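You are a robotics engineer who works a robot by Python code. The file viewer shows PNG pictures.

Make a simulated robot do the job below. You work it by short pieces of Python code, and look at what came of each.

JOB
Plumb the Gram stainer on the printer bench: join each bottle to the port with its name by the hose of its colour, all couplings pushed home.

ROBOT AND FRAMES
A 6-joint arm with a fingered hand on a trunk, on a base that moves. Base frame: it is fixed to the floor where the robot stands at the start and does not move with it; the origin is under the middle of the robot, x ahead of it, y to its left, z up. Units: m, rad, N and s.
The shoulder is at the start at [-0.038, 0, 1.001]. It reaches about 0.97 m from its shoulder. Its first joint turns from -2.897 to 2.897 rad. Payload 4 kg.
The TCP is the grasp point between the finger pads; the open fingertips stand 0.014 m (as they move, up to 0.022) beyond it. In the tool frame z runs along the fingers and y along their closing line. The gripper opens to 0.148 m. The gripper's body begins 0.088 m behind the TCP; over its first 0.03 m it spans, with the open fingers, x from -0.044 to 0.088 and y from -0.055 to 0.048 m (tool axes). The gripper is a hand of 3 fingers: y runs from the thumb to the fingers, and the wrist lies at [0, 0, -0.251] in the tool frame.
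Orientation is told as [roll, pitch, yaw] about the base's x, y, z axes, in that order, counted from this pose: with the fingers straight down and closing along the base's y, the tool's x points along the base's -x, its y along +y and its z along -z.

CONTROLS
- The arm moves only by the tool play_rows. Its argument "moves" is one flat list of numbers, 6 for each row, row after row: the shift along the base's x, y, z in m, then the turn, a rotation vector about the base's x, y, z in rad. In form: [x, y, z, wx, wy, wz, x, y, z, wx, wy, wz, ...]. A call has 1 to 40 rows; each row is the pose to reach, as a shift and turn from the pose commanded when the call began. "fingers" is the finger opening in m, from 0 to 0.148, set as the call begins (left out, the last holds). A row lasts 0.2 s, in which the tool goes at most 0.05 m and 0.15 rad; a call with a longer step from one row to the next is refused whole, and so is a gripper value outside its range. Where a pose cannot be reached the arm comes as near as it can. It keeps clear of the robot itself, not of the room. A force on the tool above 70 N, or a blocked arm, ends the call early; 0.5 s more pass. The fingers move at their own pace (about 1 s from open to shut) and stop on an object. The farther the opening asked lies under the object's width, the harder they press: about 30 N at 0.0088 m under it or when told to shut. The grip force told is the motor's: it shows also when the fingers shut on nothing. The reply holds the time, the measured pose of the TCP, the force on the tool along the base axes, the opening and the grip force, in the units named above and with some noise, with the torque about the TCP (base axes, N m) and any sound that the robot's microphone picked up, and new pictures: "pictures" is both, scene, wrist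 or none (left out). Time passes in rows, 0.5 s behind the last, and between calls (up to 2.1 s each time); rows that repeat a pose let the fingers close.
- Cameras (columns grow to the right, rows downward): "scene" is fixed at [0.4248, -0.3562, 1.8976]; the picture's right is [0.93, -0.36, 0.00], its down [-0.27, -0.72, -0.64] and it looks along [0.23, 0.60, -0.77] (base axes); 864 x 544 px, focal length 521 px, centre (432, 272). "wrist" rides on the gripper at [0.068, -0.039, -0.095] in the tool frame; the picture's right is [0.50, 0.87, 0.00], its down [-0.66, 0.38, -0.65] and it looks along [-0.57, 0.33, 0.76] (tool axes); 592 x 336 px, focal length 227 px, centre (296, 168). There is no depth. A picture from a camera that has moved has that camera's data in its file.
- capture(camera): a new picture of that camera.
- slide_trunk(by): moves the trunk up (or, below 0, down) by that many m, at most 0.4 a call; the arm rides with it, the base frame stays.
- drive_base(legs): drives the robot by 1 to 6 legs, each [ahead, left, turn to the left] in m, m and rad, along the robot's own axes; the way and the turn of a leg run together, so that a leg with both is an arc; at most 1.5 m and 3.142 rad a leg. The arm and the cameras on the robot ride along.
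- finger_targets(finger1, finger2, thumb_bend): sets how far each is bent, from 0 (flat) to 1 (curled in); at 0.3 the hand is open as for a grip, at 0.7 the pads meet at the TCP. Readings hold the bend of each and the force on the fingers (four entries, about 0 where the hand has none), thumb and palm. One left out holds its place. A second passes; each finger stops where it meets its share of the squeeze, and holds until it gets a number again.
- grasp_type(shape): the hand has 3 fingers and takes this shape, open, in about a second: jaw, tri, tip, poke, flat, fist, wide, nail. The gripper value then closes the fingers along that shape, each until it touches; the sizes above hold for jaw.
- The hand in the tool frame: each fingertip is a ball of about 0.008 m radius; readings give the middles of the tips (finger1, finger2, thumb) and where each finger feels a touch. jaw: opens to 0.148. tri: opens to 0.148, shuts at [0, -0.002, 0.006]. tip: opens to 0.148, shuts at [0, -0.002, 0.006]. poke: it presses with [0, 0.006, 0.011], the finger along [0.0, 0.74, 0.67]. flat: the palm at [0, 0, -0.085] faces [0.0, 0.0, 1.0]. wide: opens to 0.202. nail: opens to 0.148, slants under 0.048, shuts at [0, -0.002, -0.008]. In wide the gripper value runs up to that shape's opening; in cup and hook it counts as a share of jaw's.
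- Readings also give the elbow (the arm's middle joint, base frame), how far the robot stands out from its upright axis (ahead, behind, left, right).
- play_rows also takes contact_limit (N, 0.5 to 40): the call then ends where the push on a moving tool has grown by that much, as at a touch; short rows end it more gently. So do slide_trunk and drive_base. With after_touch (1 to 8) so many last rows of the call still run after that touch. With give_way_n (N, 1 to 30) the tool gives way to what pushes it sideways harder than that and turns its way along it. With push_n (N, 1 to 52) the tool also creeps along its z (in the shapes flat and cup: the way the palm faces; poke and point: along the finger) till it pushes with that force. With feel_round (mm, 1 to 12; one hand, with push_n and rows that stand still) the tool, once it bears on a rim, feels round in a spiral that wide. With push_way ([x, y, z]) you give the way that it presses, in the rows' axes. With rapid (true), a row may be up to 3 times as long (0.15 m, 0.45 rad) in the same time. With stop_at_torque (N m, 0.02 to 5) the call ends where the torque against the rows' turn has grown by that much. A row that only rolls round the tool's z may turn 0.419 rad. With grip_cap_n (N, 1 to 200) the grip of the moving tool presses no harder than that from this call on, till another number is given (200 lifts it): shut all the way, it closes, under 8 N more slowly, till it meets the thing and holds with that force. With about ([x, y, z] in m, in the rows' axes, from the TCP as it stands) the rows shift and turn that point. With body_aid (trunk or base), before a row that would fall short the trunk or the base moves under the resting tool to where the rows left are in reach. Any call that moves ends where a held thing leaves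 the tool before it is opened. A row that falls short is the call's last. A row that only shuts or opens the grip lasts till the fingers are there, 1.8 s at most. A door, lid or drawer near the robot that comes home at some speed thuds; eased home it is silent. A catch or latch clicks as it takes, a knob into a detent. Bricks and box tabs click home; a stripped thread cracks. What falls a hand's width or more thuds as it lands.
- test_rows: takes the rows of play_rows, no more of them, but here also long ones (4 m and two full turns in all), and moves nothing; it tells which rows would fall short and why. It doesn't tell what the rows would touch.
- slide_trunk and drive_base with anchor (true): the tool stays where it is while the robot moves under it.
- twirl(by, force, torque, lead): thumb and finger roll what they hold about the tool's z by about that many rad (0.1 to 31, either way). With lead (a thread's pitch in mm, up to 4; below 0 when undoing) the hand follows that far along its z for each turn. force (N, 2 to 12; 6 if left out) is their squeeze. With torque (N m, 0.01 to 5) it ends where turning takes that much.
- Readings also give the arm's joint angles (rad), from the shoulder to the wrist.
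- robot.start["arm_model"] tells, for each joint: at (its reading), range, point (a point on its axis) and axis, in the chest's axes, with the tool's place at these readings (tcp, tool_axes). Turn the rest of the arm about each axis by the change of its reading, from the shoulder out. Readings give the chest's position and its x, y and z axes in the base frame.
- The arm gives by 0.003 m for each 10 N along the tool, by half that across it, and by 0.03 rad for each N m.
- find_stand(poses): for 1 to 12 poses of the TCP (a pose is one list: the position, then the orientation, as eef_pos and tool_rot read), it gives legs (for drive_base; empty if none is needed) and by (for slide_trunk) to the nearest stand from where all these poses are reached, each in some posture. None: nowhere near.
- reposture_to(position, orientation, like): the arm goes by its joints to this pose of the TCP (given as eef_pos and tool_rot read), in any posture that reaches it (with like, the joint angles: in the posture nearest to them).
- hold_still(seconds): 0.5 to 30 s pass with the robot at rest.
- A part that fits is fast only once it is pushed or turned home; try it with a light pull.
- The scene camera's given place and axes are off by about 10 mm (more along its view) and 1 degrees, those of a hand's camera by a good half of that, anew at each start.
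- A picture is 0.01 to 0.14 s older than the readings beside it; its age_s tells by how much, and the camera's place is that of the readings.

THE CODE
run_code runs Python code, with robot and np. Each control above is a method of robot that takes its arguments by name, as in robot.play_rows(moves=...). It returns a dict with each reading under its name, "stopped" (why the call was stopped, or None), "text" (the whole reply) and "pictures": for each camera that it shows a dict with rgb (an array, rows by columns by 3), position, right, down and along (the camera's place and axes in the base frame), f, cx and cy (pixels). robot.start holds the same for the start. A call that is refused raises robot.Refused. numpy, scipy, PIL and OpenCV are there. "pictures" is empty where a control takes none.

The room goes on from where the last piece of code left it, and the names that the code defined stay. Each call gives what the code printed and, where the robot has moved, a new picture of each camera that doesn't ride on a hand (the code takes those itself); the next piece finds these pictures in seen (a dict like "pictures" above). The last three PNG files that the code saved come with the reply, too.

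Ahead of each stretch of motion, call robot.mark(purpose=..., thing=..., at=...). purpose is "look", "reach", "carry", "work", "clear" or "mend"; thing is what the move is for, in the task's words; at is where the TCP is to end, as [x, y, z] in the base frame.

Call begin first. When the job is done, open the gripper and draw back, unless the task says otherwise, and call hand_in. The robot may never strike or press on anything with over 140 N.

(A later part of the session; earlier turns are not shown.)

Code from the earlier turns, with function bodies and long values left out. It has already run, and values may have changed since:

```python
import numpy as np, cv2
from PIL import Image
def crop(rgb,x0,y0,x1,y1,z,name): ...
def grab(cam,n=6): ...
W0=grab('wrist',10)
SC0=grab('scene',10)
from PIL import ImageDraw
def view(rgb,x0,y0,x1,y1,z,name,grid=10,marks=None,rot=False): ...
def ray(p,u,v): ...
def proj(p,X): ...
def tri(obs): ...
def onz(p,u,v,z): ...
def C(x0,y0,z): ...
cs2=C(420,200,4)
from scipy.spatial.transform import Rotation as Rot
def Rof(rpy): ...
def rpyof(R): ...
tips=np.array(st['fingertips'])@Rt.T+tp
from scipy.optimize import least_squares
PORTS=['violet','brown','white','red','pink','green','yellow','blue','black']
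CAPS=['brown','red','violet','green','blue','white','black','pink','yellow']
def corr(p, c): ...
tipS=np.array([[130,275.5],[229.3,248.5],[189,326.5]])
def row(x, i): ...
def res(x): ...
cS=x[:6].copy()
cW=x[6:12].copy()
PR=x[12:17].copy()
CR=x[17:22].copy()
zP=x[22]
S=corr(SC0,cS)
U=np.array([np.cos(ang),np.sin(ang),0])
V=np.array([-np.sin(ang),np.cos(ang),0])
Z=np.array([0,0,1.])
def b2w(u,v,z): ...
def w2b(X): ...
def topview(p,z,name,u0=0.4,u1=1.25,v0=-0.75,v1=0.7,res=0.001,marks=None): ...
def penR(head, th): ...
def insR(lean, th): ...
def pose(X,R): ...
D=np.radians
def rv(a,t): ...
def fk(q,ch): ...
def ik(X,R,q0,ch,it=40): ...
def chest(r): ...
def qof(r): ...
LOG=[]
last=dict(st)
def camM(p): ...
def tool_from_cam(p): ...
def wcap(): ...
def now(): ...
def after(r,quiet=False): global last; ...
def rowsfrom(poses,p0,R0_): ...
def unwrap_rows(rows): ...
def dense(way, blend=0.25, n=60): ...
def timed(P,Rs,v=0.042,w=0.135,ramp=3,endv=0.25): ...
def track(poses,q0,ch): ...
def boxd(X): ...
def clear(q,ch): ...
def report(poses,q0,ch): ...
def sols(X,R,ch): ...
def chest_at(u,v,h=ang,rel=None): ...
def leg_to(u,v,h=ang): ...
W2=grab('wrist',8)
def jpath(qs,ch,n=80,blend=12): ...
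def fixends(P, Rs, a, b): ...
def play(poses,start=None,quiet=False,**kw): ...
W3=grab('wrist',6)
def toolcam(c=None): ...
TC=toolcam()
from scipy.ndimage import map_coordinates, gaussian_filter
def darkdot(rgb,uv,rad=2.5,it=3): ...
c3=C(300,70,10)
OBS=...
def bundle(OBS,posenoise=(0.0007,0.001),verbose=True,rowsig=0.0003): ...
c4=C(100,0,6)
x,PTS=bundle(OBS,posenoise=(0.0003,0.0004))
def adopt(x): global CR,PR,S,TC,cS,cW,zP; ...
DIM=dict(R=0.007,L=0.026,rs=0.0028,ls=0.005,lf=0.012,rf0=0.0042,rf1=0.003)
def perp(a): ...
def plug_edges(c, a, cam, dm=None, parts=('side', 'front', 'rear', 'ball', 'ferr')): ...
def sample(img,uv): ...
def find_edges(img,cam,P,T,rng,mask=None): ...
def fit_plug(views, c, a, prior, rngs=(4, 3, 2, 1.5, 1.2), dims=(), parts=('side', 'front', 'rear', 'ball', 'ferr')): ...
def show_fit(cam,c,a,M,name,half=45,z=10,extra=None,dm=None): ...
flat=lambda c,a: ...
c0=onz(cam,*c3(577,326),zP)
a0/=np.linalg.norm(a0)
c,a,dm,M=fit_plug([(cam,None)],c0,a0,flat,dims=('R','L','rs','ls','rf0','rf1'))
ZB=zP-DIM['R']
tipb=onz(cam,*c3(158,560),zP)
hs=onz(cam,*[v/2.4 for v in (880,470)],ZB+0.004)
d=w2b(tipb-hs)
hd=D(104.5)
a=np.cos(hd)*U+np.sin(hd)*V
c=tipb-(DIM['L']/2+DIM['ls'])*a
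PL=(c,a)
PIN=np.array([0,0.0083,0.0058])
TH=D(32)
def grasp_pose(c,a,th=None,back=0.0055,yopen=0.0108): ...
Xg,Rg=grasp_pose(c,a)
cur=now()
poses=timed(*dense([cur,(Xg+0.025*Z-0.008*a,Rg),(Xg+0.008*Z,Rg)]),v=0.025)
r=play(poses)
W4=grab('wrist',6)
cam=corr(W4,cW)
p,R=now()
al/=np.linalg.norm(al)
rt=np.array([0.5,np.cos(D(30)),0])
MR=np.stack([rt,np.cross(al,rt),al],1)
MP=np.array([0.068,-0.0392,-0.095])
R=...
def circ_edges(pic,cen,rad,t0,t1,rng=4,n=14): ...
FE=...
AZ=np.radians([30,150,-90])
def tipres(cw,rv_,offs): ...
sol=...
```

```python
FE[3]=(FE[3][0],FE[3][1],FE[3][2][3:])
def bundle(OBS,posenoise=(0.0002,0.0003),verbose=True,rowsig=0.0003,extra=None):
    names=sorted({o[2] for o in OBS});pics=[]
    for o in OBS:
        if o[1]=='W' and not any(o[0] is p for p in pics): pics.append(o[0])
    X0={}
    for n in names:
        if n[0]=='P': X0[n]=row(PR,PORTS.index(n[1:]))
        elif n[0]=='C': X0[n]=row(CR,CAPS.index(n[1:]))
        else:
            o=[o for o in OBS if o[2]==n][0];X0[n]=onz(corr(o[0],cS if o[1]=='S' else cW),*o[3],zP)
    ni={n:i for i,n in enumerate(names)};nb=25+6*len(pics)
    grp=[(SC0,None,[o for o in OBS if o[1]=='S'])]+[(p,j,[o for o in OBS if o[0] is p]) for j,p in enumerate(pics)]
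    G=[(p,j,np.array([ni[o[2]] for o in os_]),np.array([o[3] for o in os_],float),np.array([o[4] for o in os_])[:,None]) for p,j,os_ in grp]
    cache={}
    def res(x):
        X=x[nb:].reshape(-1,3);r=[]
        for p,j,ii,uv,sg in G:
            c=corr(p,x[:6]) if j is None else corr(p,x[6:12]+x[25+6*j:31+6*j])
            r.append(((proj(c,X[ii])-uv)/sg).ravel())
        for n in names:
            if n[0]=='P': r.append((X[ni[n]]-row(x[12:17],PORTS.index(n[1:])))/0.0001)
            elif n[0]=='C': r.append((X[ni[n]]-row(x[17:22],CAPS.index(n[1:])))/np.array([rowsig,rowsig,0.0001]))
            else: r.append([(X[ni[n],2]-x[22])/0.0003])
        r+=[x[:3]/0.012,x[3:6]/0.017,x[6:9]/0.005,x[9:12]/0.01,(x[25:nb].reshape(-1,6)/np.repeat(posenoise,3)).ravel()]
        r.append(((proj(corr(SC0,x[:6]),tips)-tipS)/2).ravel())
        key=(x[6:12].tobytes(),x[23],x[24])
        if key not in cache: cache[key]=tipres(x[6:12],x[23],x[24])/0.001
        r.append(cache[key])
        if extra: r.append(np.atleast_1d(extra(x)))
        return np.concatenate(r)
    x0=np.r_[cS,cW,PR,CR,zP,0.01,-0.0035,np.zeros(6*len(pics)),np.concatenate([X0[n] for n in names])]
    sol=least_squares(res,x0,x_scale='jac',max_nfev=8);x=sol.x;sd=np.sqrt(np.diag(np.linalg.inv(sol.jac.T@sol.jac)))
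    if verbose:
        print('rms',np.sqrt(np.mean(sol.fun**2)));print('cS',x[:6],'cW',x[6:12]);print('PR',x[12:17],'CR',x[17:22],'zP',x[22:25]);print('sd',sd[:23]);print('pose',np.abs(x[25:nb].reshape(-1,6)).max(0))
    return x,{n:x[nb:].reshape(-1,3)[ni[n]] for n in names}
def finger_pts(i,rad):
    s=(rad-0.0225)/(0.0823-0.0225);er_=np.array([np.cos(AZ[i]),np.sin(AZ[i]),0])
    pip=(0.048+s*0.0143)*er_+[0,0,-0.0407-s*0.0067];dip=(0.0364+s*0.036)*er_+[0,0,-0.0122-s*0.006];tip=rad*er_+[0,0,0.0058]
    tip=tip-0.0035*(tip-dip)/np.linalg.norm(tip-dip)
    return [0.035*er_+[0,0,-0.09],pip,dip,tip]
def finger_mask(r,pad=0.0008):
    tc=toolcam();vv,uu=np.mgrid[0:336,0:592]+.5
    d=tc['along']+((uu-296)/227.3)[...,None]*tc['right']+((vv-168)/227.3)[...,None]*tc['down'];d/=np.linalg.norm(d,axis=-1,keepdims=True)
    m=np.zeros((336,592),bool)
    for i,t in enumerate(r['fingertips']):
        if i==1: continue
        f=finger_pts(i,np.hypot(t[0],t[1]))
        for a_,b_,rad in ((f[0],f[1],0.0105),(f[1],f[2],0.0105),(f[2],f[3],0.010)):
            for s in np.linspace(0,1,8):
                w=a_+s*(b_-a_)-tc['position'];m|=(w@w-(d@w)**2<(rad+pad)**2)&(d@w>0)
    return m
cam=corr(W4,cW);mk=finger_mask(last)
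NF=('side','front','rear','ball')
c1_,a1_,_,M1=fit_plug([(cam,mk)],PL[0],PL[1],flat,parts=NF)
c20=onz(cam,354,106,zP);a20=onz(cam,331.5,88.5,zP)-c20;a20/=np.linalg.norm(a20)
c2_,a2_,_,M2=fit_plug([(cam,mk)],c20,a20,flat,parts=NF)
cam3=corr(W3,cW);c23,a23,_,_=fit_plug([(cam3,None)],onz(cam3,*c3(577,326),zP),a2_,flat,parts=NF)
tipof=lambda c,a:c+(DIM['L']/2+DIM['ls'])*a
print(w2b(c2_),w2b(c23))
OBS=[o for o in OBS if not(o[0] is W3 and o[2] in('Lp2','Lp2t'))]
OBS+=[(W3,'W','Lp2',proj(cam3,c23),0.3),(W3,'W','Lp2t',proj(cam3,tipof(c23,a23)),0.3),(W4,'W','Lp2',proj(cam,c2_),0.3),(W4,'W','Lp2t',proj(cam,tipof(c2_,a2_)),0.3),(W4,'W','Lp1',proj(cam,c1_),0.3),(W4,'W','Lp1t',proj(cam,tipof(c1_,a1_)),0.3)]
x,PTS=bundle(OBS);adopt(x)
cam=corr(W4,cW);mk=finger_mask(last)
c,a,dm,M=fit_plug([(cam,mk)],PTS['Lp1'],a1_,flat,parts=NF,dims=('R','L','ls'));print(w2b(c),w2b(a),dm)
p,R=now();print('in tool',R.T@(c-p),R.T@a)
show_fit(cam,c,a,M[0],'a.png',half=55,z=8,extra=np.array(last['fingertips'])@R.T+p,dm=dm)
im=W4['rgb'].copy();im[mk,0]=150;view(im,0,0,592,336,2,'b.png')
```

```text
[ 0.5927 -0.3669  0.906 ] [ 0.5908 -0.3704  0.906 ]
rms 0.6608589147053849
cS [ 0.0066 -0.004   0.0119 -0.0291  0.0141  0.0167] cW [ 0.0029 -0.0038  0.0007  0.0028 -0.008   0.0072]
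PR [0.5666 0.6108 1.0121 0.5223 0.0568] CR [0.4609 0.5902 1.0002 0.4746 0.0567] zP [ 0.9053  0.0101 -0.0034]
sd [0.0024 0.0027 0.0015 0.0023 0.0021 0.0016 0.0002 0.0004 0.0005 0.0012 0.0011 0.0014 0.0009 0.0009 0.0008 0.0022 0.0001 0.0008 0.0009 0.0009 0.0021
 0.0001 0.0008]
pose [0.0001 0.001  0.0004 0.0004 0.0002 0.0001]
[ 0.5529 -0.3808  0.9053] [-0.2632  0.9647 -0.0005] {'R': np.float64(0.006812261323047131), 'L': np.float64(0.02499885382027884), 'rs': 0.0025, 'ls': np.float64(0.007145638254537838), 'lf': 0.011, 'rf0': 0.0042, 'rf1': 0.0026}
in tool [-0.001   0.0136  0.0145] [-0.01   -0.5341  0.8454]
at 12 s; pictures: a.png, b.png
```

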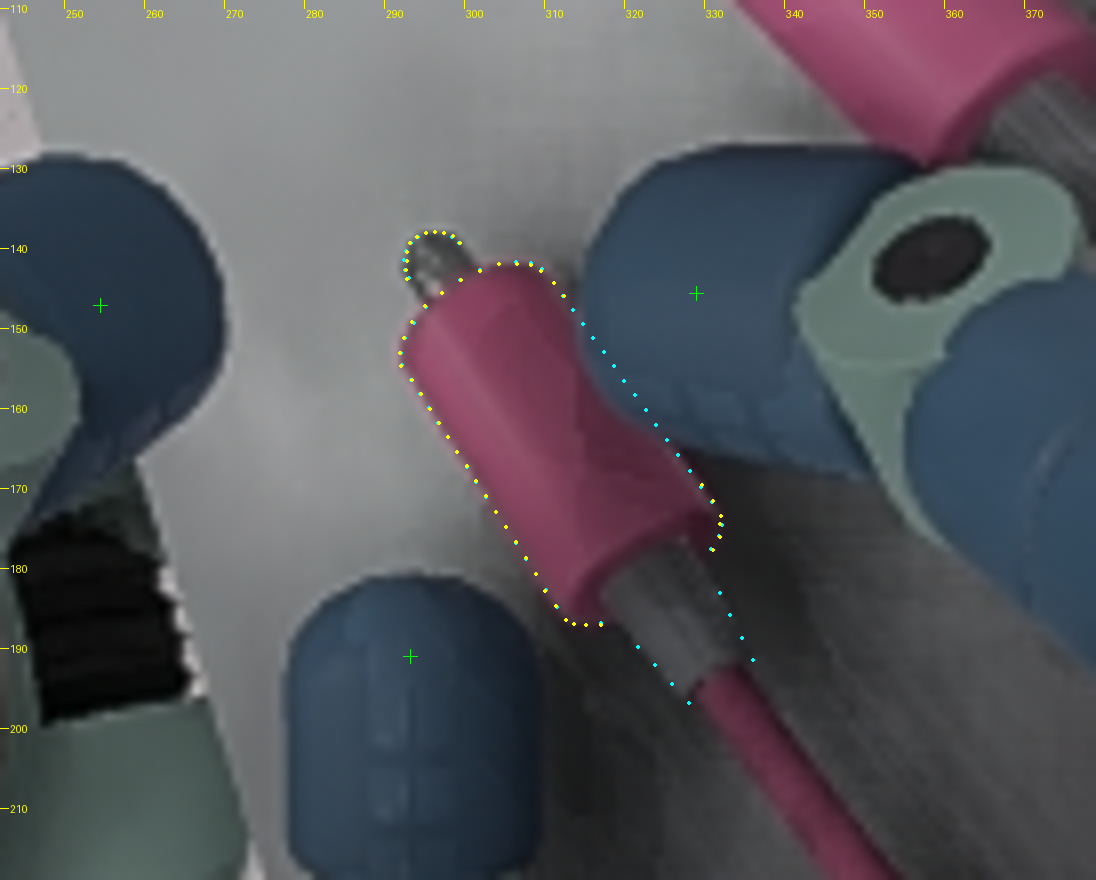

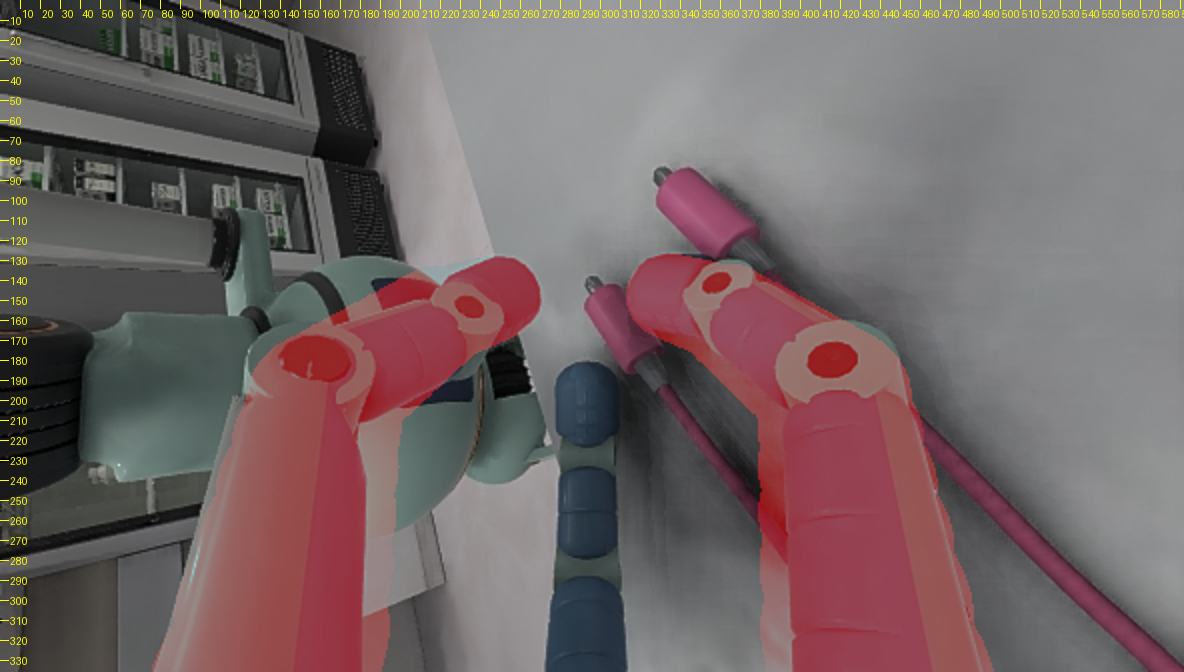

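```python
OBS=[o for o in OBS if not(o[0] is W4 and o[2] in('Lp2','Lp2t'))]
x,PTS=bundle(OBS);adopt(x);ZB=zP-DIM['R']
DIM.update(L=0.025,ls=0.007)
cam=corr(W4,cW);c,a,dm,M=fit_plug([(cam,mk)],PTS['Lp1'],a,flat,parts=NF);print(w2b(c),w2b(a))
Xg,Rg=grasp_pose(c,a);cur=now();print(w2b(Xg),w2b(cur[0]))
poses=[(Xg+h*Z,Rg) for h in (0.005,0.002,-0.001,-0.004)]
r=play(poses,contact_limit=3.0);print(r['text'])
W5=grab('wrist',6);cam=corr(W5,cW);p,R=now();print('tip heights',(np.array(r['fingertips'])@R.T+p)[:,2])
show_fit(cam,c,a,None,'a.png',half=55,z=8,extra=np.array(r['fingertips'])@R.T+p)
```

```text
rms 0.43119360902108117
cS [ 0.0053 -0.0031  0.0109 -0.0281  0.0156  0.0177] cW [ 0.0029 -0.004   0.0006  0.0017 -0.0086  0.0085]
PR [0.5675 0.6109 1.0124 0.5204 0.0568] CR [0.4617 0.5905 1.0004 0.4728 0.0567] zP [ 0.9052  0.0102 -0.0034]
sd [0.0024 0.0027 0.0015 0.0023 0.0021 0.0016 0.0002 0.0004 0.0005 0.0012 0.0011 0.0014 0.0009 0.0009 0.0008 0.0022 0.0001 0.0008 0.0009 0.0009 0.0021
 0.0001 0.0008]
pose [0.0002 0.0002 0.0002 0.0001 0.0001 0.    ]
[ 0.5528 -0.3806  0.9053] [-0.2592  0.9658  0.0025]
[ 0.5548 -0.3879  0.9187] [ 0.555  -0.3853  0.9246]
t 13.0 stop: stopped in row 4: the force on the tool changed by as much as was asked; the commanded pose now lies on the row's line, as far along as the tool got | uvz [ 0.5564 -0.3878  0.9215] F [-0.1 -0.5  0.4] w 0.0298 gf 0.0 ff [0.5, 0.5, 0.1, 0.0, 0.0, 0.0] q [0.67 0.92 1.35 0.6  1.69 0.38]
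   > touch: [[0.0227, 0.0179, 0.011], [-0.0228, 0.0174, 0.0112], -]
clock: 13.0
eef_pos: [0.6733, -0.0863, 0.9217]
tool_rot: [-1.013, 0.001, -2.394]
force: [0.2, -0.5, 0.4]
torque: [0.02, 0.01, 0.01]
width: 0.0298
gripper_force: 0.0
shape: jaw
bend: [0.62, 0.62, 0.62]
finger forces: [0.5, 0.5, 0.1, 0.0, 0.0, 0.0]
fingertips: [[0.02, 0.0108, 0.0059], [-0.0198, 0.0111, 0.0057], [0.0, -0.0228, 0.0058]]
touch: [[0.0227, 0.0179, 0.011], [-0.0228, 0.0174, 0.0112], -]
joint angles: [0.667, 0.92, 0.0, 1.349, 0.597, 1.689, 0.379]
elbow: [0.5589, -0.1795, 1.2766]
joints allow a turn about the tool's z of: [2.618, -3.316]
trunk travel left (down, up): [-0.268, 0.049]
robot x, y, heading: [0.2451, -0.1237, 0.486]
stands out: [0.508, 0.283, 0.33, 0.441]
chest position: [0.1952, -0.1471, 1.121]
chest axes: [[0.8737, 0.466, -0.1397], [-0.4707, 0.8823, 0.0], [0.1233, 0.0658, 0.9902]]
stopped in row 4: the force on the tool changed by as much as was asked; the commanded pose now lies on the row's line, as far along as the tool got
tip heights [0.9092 0.909  0.9378]
at 13 s; pictures: scene, a.png
```

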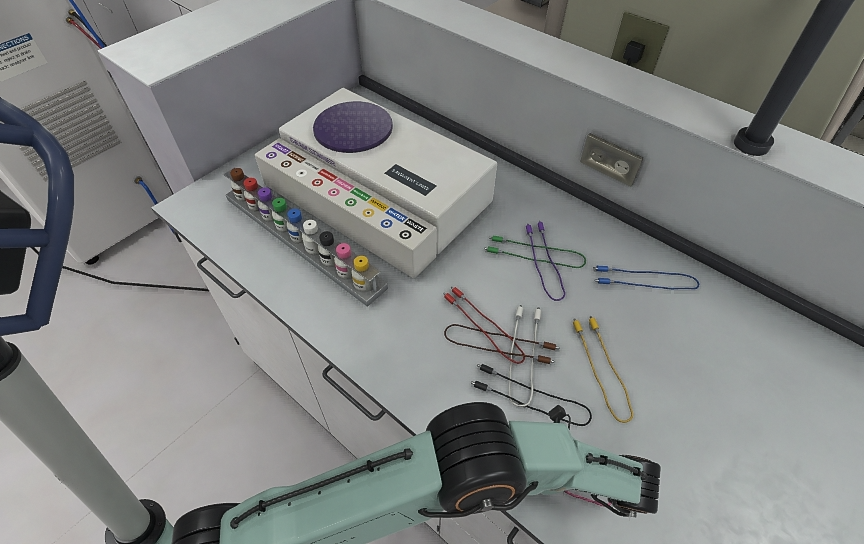

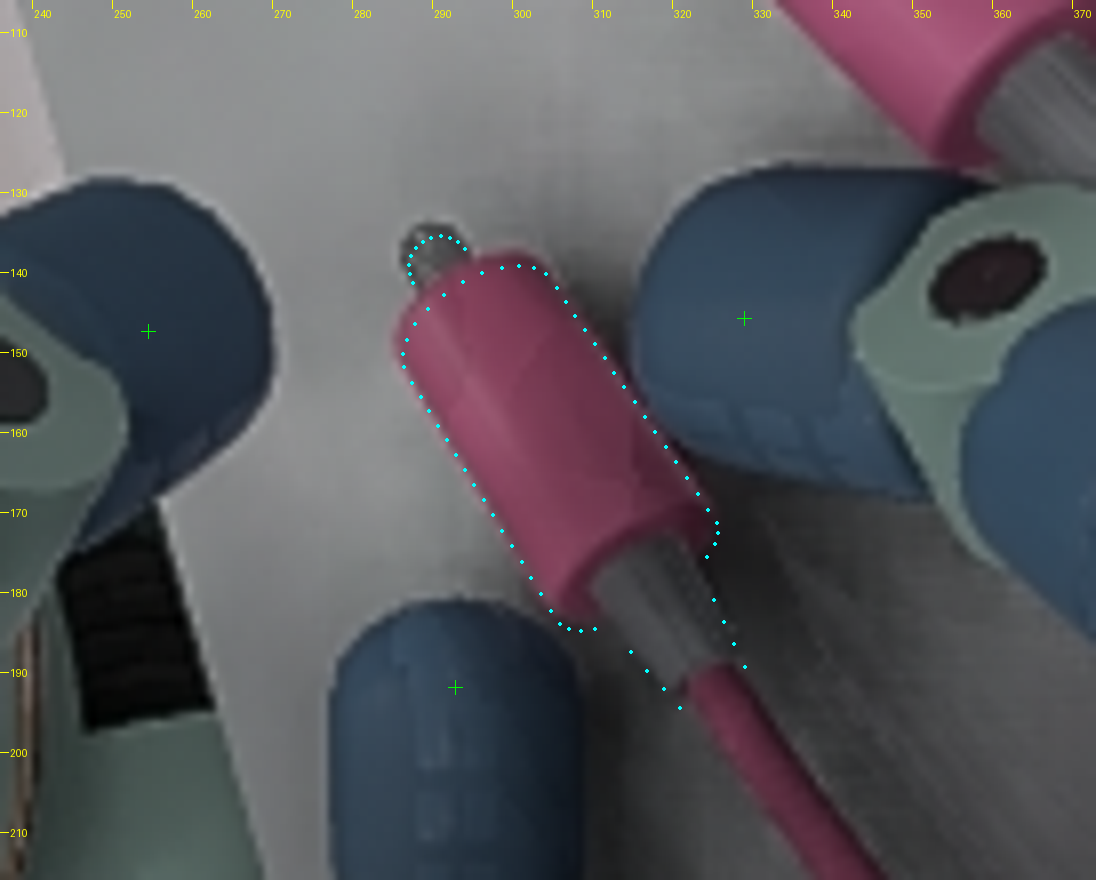

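```python
x,PTS=bundle(OBS,extra=lambda x:(x[22]-0.9068)/0.0002);adopt(x);ZB=0.9
cam=corr(W5,cW);c,a,dm,M=fit_plug([(cam,finger_mask(last))],c,a,flat,parts=NF);p,R=now()
ct=R.T@(c-p);at=R.T@a;print(w2b(c),'tool',ct,at,'pinch behind centre',(ct-PIN)@at)
robot.mark(purpose='reach',thing='pink hose, first coupling',at=(p-0.002*Z).tolist())
r=after(robot.play_rows(moves=[0,0,-0.002,0,0,0]));print(r['fingertips'],r.get('touch'))
r=after(robot.play_rows(moves=[0,0,0,0,0,0]*3,fingers=0.0));print(r['text'])
W6=grab('wrist',6);cam=corr(W6,cW);p,R=now()
show_fit(cam,c,a,None,'a.png',half=55,z=8,extra=np.array(r['fingertips'])@R.T+p)
```

```text
rms 0.4400065208126725
cS [ 0.0059 -0.0035  0.0105 -0.028   0.0156  0.0163] cW [ 0.003  -0.004   0.0003  0.0008 -0.0093  0.0072]
PR [0.5678 0.6108 1.0129 0.5221 0.0568] CR [0.462  0.5904 1.0007 0.4741 0.0567] zP [ 0.9067  0.0102 -0.0037]
sd [0.0024 0.0027 0.0015 0.0023 0.0021 0.0014 0.0002 0.0004 0.0005 0.0011 0.001  0.0013 0.0009 0.0009 0.0008 0.002  0.0001 0.0008 0.0009 0.0009 0.002
 0.0001 0.0002]
pose [0.0002 0.0003 0.0002 0.0001 0.0002 0.0001]
[ 0.554  -0.3802  0.9068] tool [-0.0004  0.0083  0.0145] [-0.0029 -0.5299  0.8481] pinch behind centre 0.007381612241600629
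t 13.7 stop: None | uvz [ 0.5558 -0.3892  0.9188] F [ 1.2 -0.4  3.4] w 0.0295 gf 0.2 ff [2.5, 1.4, 0.1, 0.0, 0.0, 0.0] q [0.67 0.92 1.35 0.6  1.69 0.38]
   > touch: [[0.0229, 0.0165, 0.0103], [-0.0228, 0.0167, 0.0103], -]
[[0.0208, 0.0103, 0.0058], [-0.0199, 0.0101, 0.0044], [0.0, -0.0228, 0.0058]] [[0.0229, 0.0165, 0.0103], [-0.0228, 0.0167, 0.0103], None]
t 16.1 stop: None | uvz [ 0.5554 -0.3891  0.9188] F [ 0.2 -1.5  4. ] w 0.0013 gf 3.1 ff [2.1, 3.5, 0.0, 0.1, 0.0, 0.0] q [0.67 0.92 1.35 0.6  1.69 0.38]
   > touch: [[0.0054, 0.0052, 0.0082], [-0.0062, 0.0039, 0.0098], -]
clock: 16.1
eef_pos: [0.6736, -0.0865, 0.9179]
tool_rot: [-1.015, -0.001, -2.393]
force: [0.9, -1.2, 4.0]
mean force: [0.24, 0.12, 2.64]
torque: [0.0, 0.0, -0.04]
width: 0.0013
gripper_force: 3.1
shape: jaw
bend: [0.68, 0.68, 0.7]
finger forces: [2.1, 3.5, 0.0, 0.1, 0.0, 0.0]
fingertips: [[0.0107, 0.0031, 0.0078], [-0.01, 0.0011, 0.0066], [-0.0001, -0.0078, 0.0067]]
touch: [[0.0054, 0.0052, 0.0082], [-0.0062, 0.0039, 0.0098], -]
joint angles: [0.668, 0.923, 0.0, 1.349, 0.597, 1.688, 0.377]
elbow: [0.5608, -0.18, 1.2772]
joints allow a turn about the tool's z of: [2.618, -3.316]
trunk travel left (down, up): [-0.268, 0.049]
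robot x, y, heading: [0.2451, -0.1237, 0.486]
stands out: [0.508, 0.283, 0.33, 0.441]
chest position: [0.1952, -0.1473, 1.121]
chest axes: [[0.8737, 0.466, -0.1397], [-0.4706, 0.8824, 0.0001], [0.1233, 0.0657, 0.9902]]
at 16 s; pictures: scene, a.png
```

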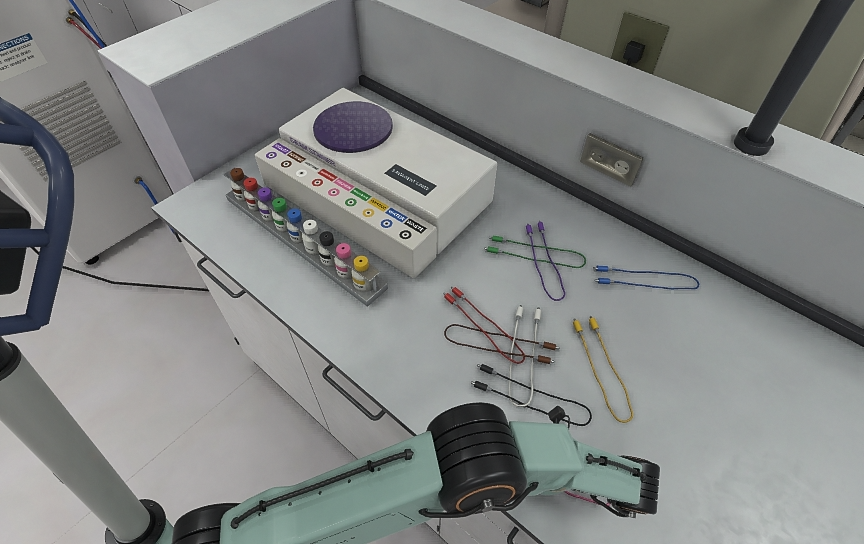

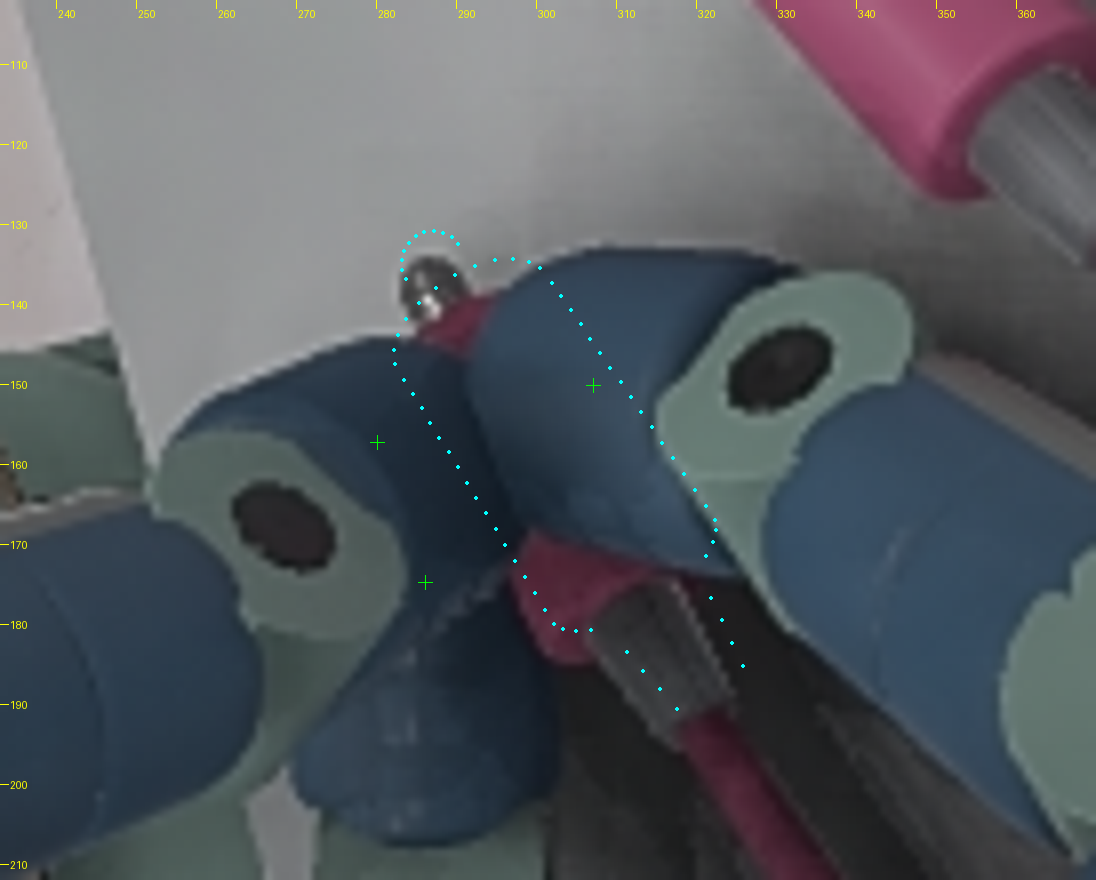

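```python
robot.mark(purpose='mend',thing='pink hose, first coupling',at=(now()[0]-0.002*Z).tolist())
def fin(r):
    p,R=now();T=np.array(r['fingertips']);print(' bend',r['bend'],'tips',r['fingertips'],'h',((T@R.T+p)[:,2]-ZB).round(4),'touch',r.get('touch'))
r=after(robot.play_rows(moves=[0,0,0,0,0,0, 0,0,-0.0015,0,0,0, 0,0,-0.003,0,0,0],fingers=0.025));fin(r)
Wa=grab('wrist',4);p,R=now()
im1=show_fit(corr(Wa,cW),c,a,None,'a.png',half=55,z=7,extra=np.array(r['fingertips'])@R.T+p)
r=after(robot.finger_targets(finger1=0.70,finger2=0.70));fin(r);print(r['text'])
Wb=grab('wrist',4);p,R=now()
im2=show_fit(corr(Wb,cW),c,a,None,'b.png',half=55,z=7,extra=np.array(r['fingertips'])@R.T+p)
```

```text
t 18.1 stop: None | uvz [ 0.5549 -0.3883  0.9168] F [ 0.2 -0.3  8. ] w 0.0242 gf 0.0 ff [4.6, 3.0, 0.0, 0.0, 0.1, 0.0] q [0.67 0.92 1.35 0.6  1.68 0.38]
   > touch: [[0.02, 0.0148, 0.0107], [-0.0209, 0.015, 0.0106], -]
 bend [0.64, 0.64, 0.64] tips [[0.017, 0.0076, 0.0062], [-0.0189, 0.0084, 0.0048], [0.0004, -0.0205, 0.0066]] h [0.0071 0.0071 0.0307] touch [[0.02, 0.0148, 0.0107], [-0.0209, 0.015, 0.0106], None]
t 19.2 stop: None | uvz [ 0.5553 -0.3878  0.9164] F [-1.  -1.5  3.9] w 0.0148 gf 7.4 ff [6.7, 7.8, 0.1, 0.0, 0.0, 0.0] q [0.67 0.93 1.35 0.6  1.68 0.38]
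   > touch: [[0.0107, 0.0055, 0.0092], [-0.0038, 0.0062, 0.0108], -]
 bend [0.64, 0.67, 0.64] tips [[0.0162, 0.0045, 0.0085], [-0.009, 0.0049, 0.0086], [0.0004, -0.0205, 0.0066]] h [0.0081 0.0077 0.0303] touch [[0.0107, 0.0055, 0.0092], [-0.0038, 0.0062, 0.0108], None]
clock: 19.2
eef_pos: [0.6724, -0.0869, 0.9171]
tool_rot: [-1.015, 0.001, -2.392]
force: [-0.2, -1.8, 3.9]
mean force: [-0.01, -1.4, 5.37]
torque: [-0.04, 0.03, 0.02]
width: 0.0148
gripper_force: 7.4
shape: fingers
bend: [0.64, 0.67, 0.64]
finger forces: [6.7, 7.8, 0.1, 0.0, 0.0, 0.0]
fingertips: [[0.0162, 0.0045, 0.0085], [-0.009, 0.0049, 0.0086], [0.0004, -0.0205, 0.0066]]
touch: [[0.0107, 0.0055, 0.0092], [-0.0038, 0.0062, 0.0108], -]
joint angles: [0.668, 0.927, 0.0, 1.353, 0.597, 1.682, 0.375]
elbow: [0.5614, -0.1821, 1.2739]
trunk travel left (down, up): [-0.268, 0.049]
robot x, y, heading: [0.245, -0.1237, 0.486]
stands out: [0.507, 0.283, 0.33, 0.441]
chest position: [0.195, -0.1473, 1.121]
chest axes: [[0.8737, 0.466, -0.1395], [-0.4706, 0.8823, 0.0], [0.1231, 0.0656, 0.9902]]
at 19 s; pictures: scene, a.png, b.png
```

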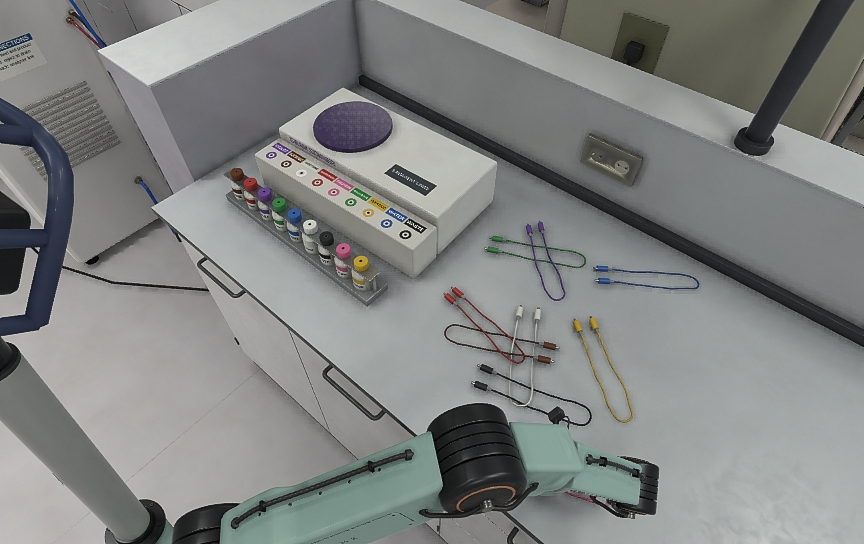

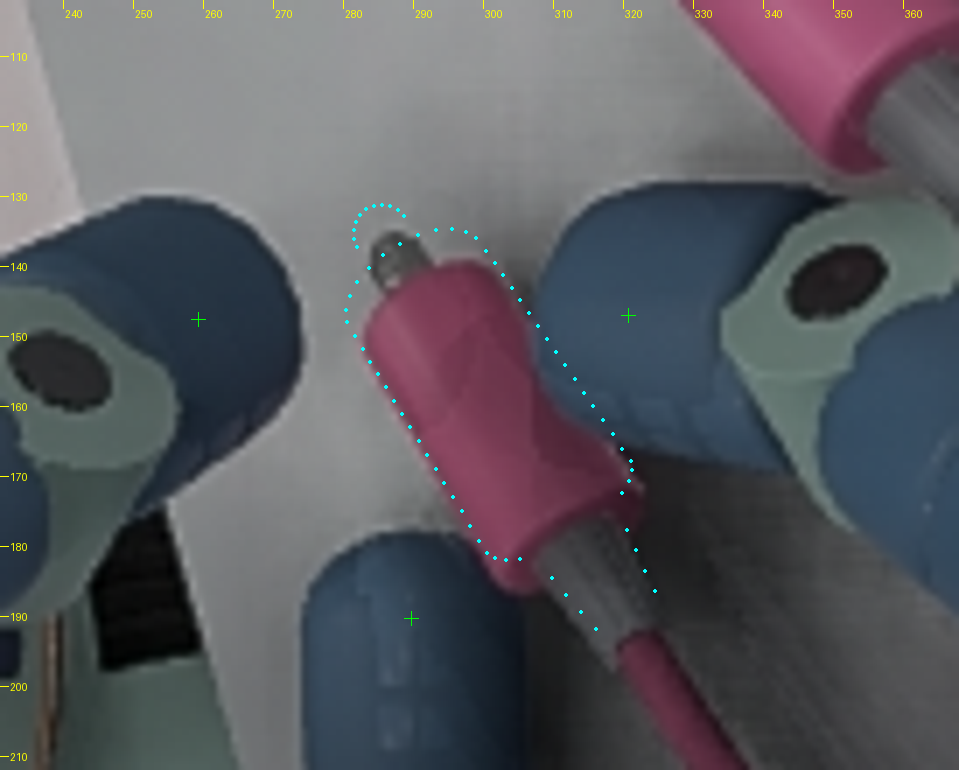

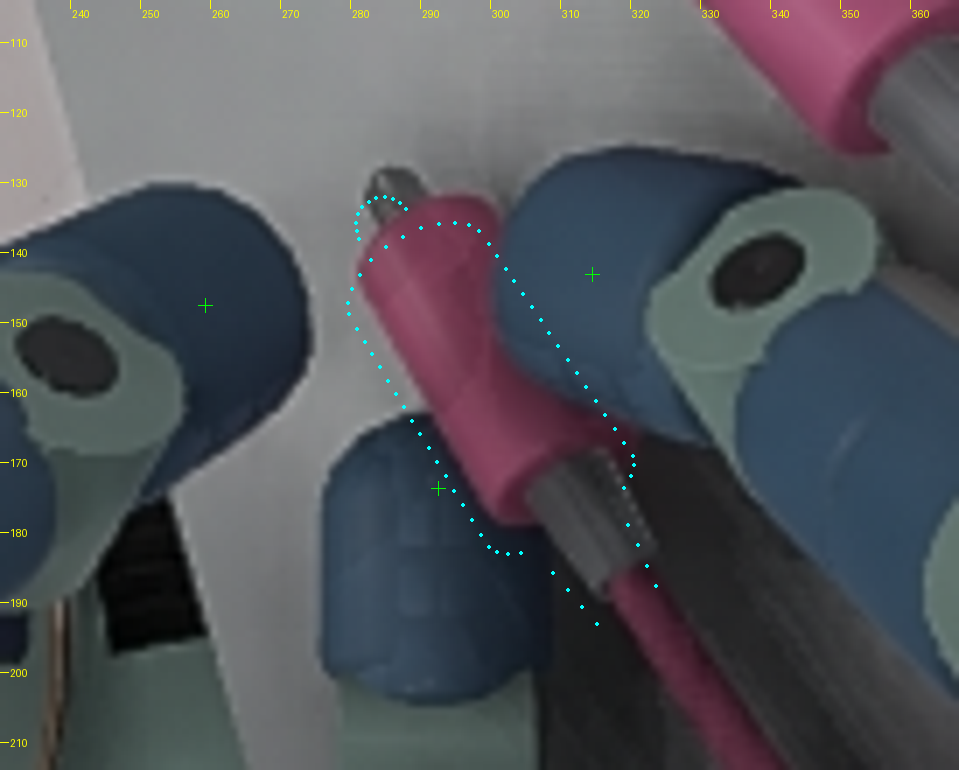

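```python
def inhand(pic,r,c0=None,a0=None,name='a.png',rngs=(6,4,3,2,1.5,1.2),verbose=True):
    # plug pose in the tool frame
    cam=toolcam();cam['rgb']=pic['rgb'];T=np.array(r['fingertips']);mid=(T[0]+T[1])/2;ax=(T[0]-T[1]);ax/=np.linalg.norm(ax)
    a0=np.array([0,-np.sin(TH),np.cos(TH)]) if a0 is None else a0
    c0=mid+0.003*a0 if c0 is None else c0
    def prior(c,a):
        m=c+((mid-c)@a)*a
        return [((m-mid)@ax)/0.0005,(a@ax)/0.06]
    c,a,dm,M=fit_plug([(cam,finger_mask2(r))],c0,a0,prior,rngs=rngs,parts=NF)
    if verbose: print('in hand c',c,'a',a,'angle %.1f'%np.degrees(np.arctan2(-a[1],a[2])),'pinch from front %.4f'%(DIM['L']/2-(mid-c)@a),'axis off pinch',(c+((mid-c)@a)*a-mid),'edges',M[0][2].sum().round(1))
    if name: show_fit(cam,c,a,M[0],name,half=55,z=8,extra=T)
    return c,a
def finger_mask2(r,pad=0.0008):
    tc=toolcam();vv,uu=np.mgrid[0:336,0:592]+.5
    d=tc['along']+((uu-296)/227.3)[...,None]*tc['right']+((vv-168)/227.3)[...,None]*tc['down'];d/=np.linalg.norm(d,axis=-1,keepdims=True)
    m=np.zeros((336,592),bool)
    for i,t in enumerate(r['fingertips']):
        if i==1: continue
        er_=np.array([np.cos(AZ[i]),np.sin(AZ[i]),0]);rad=np.array(t)@er_
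        f=finger_pts(i,rad);dl=np.array(t)-(rad*er_+[0,0,0.0058]);f=[f[0],f[1]+0.5*dl,f[2]+0.8*dl,f[3]+dl]
        for a_,b_,rd in ((f[0],f[1],0.0095),(f[1],f[2],0.0095),(f[2],f[3],0.010)):
            for s in np.linspace(0,1,8):
                w=a_+s*(b_-a_)-tc['position'];m|=(w@w-(d@w)**2<(rd+pad)**2)&(d@w>0)
    return m
inhand(Wb,r,name=None)
robot.mark(purpose='carry',thing='pink hose, first coupling',at=b2w(0.683,0.14,1.05).tolist())
r=after(robot.play_rows(moves=[0,0,0.004,0,0,0, 0,0,0.012,0,0,0, 0,0,0.025,0,0,0, 0,0,0.042,0,0,0, 0,0,0.055,0,0,0, 0,0,0.06,0,0,0]));fin(r)
Wc=grab('wrist',4);ct,at=inhand(Wc,r)
view(Wc['rgb'],0,0,592,336,2,'b.png',grid=20)
```

```text
in hand c [0.0033 0.0033 0.012 ] a [ 0.0073 -0.5108  0.8597] angle 30.7 pinch from front 0.0162 axis off pinch [-0.0003  0.0005  0.0003] edges 44.5
t 20.8 stop: None | uvz [ 0.5556 -0.3888  0.9736] F [ 0.4 -0.5  0.2] w 0.017 gf 5.8 ff [5.9, 6.1, 0.0, 0.0, 0.0, 0.0] q [0.68 0.82 1.37 0.6  1.76 0.42]
   > touch: [[0.0117, 0.0068, 0.0096], [-0.0013, 0.0071, 0.0101], -]
 bend [0.63, 0.67, 0.64] tips [[0.0169, 0.0059, 0.0084], [-0.0067, 0.0071, 0.0093], [0.0004, -0.0205, 0.0066]] h [0.0641 0.0626 0.0875] touch [[0.0117, 0.0068, 0.0096], [-0.0013, 0.0071, 0.0101], None]
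in hand c [0.0047 0.0059 0.0125] a [-0.0763 -0.4893  0.8688] angle 29.4 pinch from front 0.0160 axis off pinch [-0.0001  0.0011  0.0006] edges 43.0
at 21 s; pictures: scene, a.png, b.png
```

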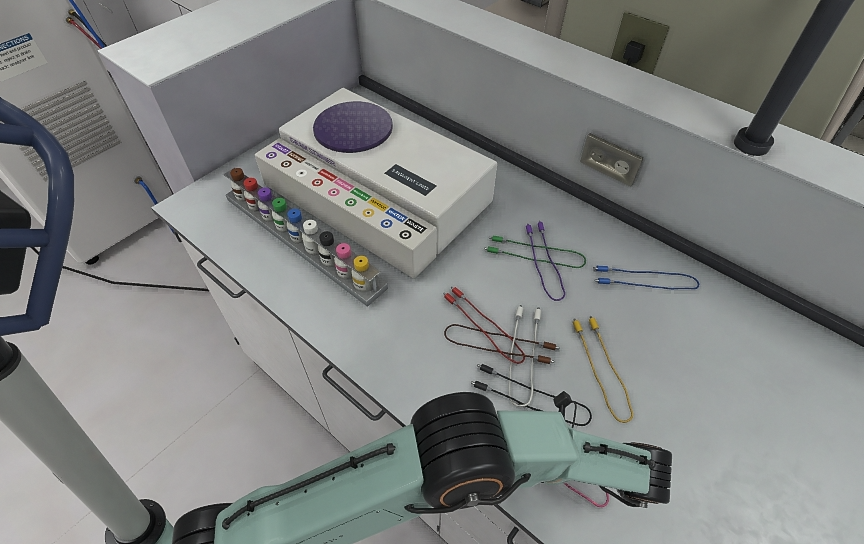

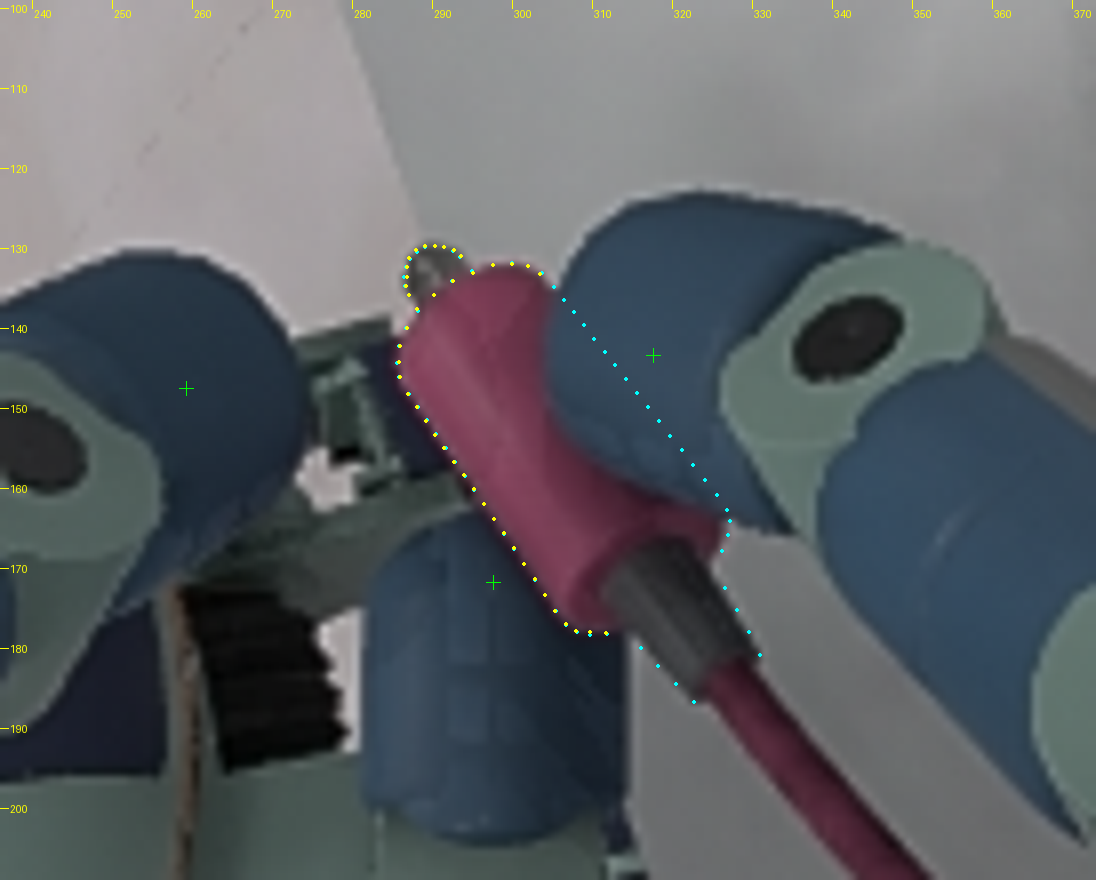

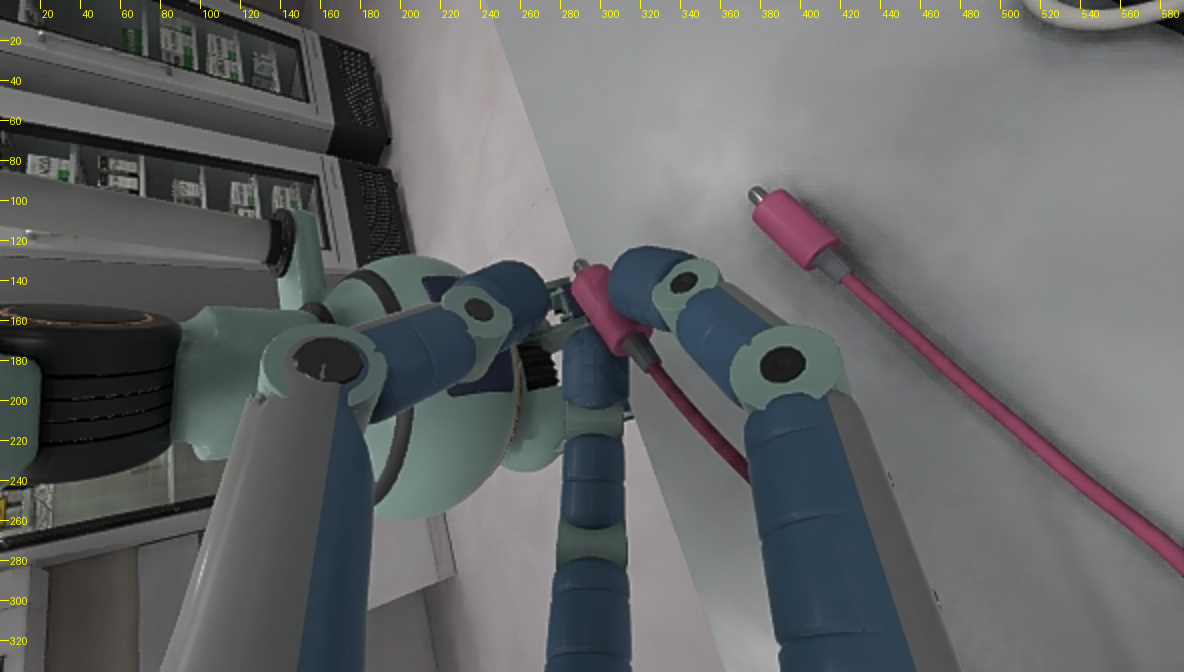

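```python
def smooth_curve(pts,n=160,blend=0.06):
    pts=np.array(pts);s=np.r_[0,np.cumsum(np.linalg.norm(np.diff(pts,axis=0),axis=1))];t=np.linspace(0,s[-1],n)
    P=np.stack([np.interp(t,s,pts[:,k]) for k in range(3)],1);h=int(blend/max(s[-1],1e-6)*n)
    for _ in range(2):
        P2=P.copy()
        for i in range(n):
            k=min(h,i,n-1-i);P2[i]=P[i-k:i+k+1].mean(0)
        P=P2
    return P
def wpath(via,Rg,qg=None,s0=0.0,s1=1.0,cur=None,q0=None,ch=None,blend=0.05):
    # TCP along via points, wrist joints interpolated
    cur=now() if cur is None else cur;q0=qof(last) if q0 is None else q0;ch=chest(last) if ch is None else ch
    if qg is None:
        ss=[q for q in sols(via[-1],Rg,ch) if q[4]*q0[4]>0];qg=min(ss,key=lambda q:np.abs(q-q0).sum())
    P=smooth_curve([cur[0]]+list(via),blend=blend);t=np.clip((np.linspace(0,1,len(P))-s0)/(s1-s0),0,1);t=0.5*t+0.5*t*t*(3-2*t)
    q=q0.copy();Rs=[]
    for X,s in zip(P,t):
        q[3:]=q0[3:]+s*(qg[3:]-q0[3:])
        for k in range(12):
            p,R,pts,axs=fk(q,ch);e=X-p
            if np.linalg.norm(e)<1e-5: break
            J=np.cross(axs[:3],p-pts[:3]).T;dq=J.T@np.linalg.solve(J@J.T+1e-5*np.eye(3),e);q[:3]+=dq*min(1,0.3/np.abs(dq).max())
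        Rs.append(R)
    return fixends(P,np.array(Rs),cur,(via[-1],Rg))
def ins_pose(H,h,ct,at,lean):
    # tool pose that puts the stem's end h over hole H, coupling upright, wrist leaning to bench heading lean
    f=np.cos(lean)*U+np.sin(lean)*V;e=-np.array([0,0,1.])+at[2]*at;e/=np.linalg.norm(e)
    R=np.stack([-Z,f,np.cross(-Z,f)],1)@np.stack([at,e,np.cross(at,e)],1).T
    end=ct+(DIM['L']/2+DIM['ls']+DIM['rs'])*at
    return H+h*Z-R@end,R
H=PTS['Cpink'];print(w2b(H))
Xi,Ri=ins_pose(H,0.025,ct,at,D(185))
P,Rs=wpath([b2w(0.53,-0.30,1.06),b2w(0.50,0.0,1.10),b2w(0.53,0.19,1.12),Xi+0.05*Z,Xi],Ri,s0=0.03,s1=0.85)
poses=timed(P,Rs);ok,Q=report(poses,qof(last),chest(last));print(robot.test_rows(moves=rowsfrom(poses,*now()).ravel().tolist())['text'])
if ok:
    r=play(poses);fin(r)
    W7=grab('wrist',6);ct,at=inhand(W7,r,ct,at)
    view(W7['rgb'],0,0,592,336,2.4,'b.png',grid=20,marks=proj(corr(W7,cW),np.array([PTS[k] for k in PTS if k[0] in 'PC'])))
```

```text
[0.6819 0.1381 1.0007]
rows 24 err 0.0000 margin [1.95 1.27 0.69 2.23 0.25 1.8 ] min|j6| 0.68 maxstep 0.12 clear 0.096 (part 1,row 0) qend [-0.72  0.42  1.59 -0.63  0.68  1.2 ]
every row is in reach
fingertips at the last pose, as now bent (base frame): [[0.534, 0.449, 1.054], [0.545, 0.428, 1.052], [0.519, 0.425, 1.042]]
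t 26.1 stop: None | uvz [0.673  0.1327 1.0556] F [-0.7 -1.1 -0.1] w 0.017 gf 5.8 ff [5.7, 5.8, 0.1, 0.0, 0.0, 0.0] q [-0.72  0.42  1.59 -0.64  0.68  1.2 ]
   > touch: [[0.0113, 0.0069, 0.0099], [-0.0025, 0.0083, 0.0106], -]
 bend [0.63, 0.67, 0.64] tips [[0.0169, 0.0059, 0.0084], [-0.0074, 0.0079, 0.0093], [0.0004, -0.0205, 0.0066]] h [0.1526 0.1509 0.1398] touch [[0.0113, 0.0069, 0.0099], [-0.0025, 0.0083, 0.0106], None]
in hand c [0.0045 0.0064 0.0133] a [-0.0611 -0.5336  0.8435] angle 32.3 pinch from front 0.0165 axis off pinch [-0.      0.0016  0.001 ] edges 36.7
at 26 s; pictures: scene, a.png, b.png
```

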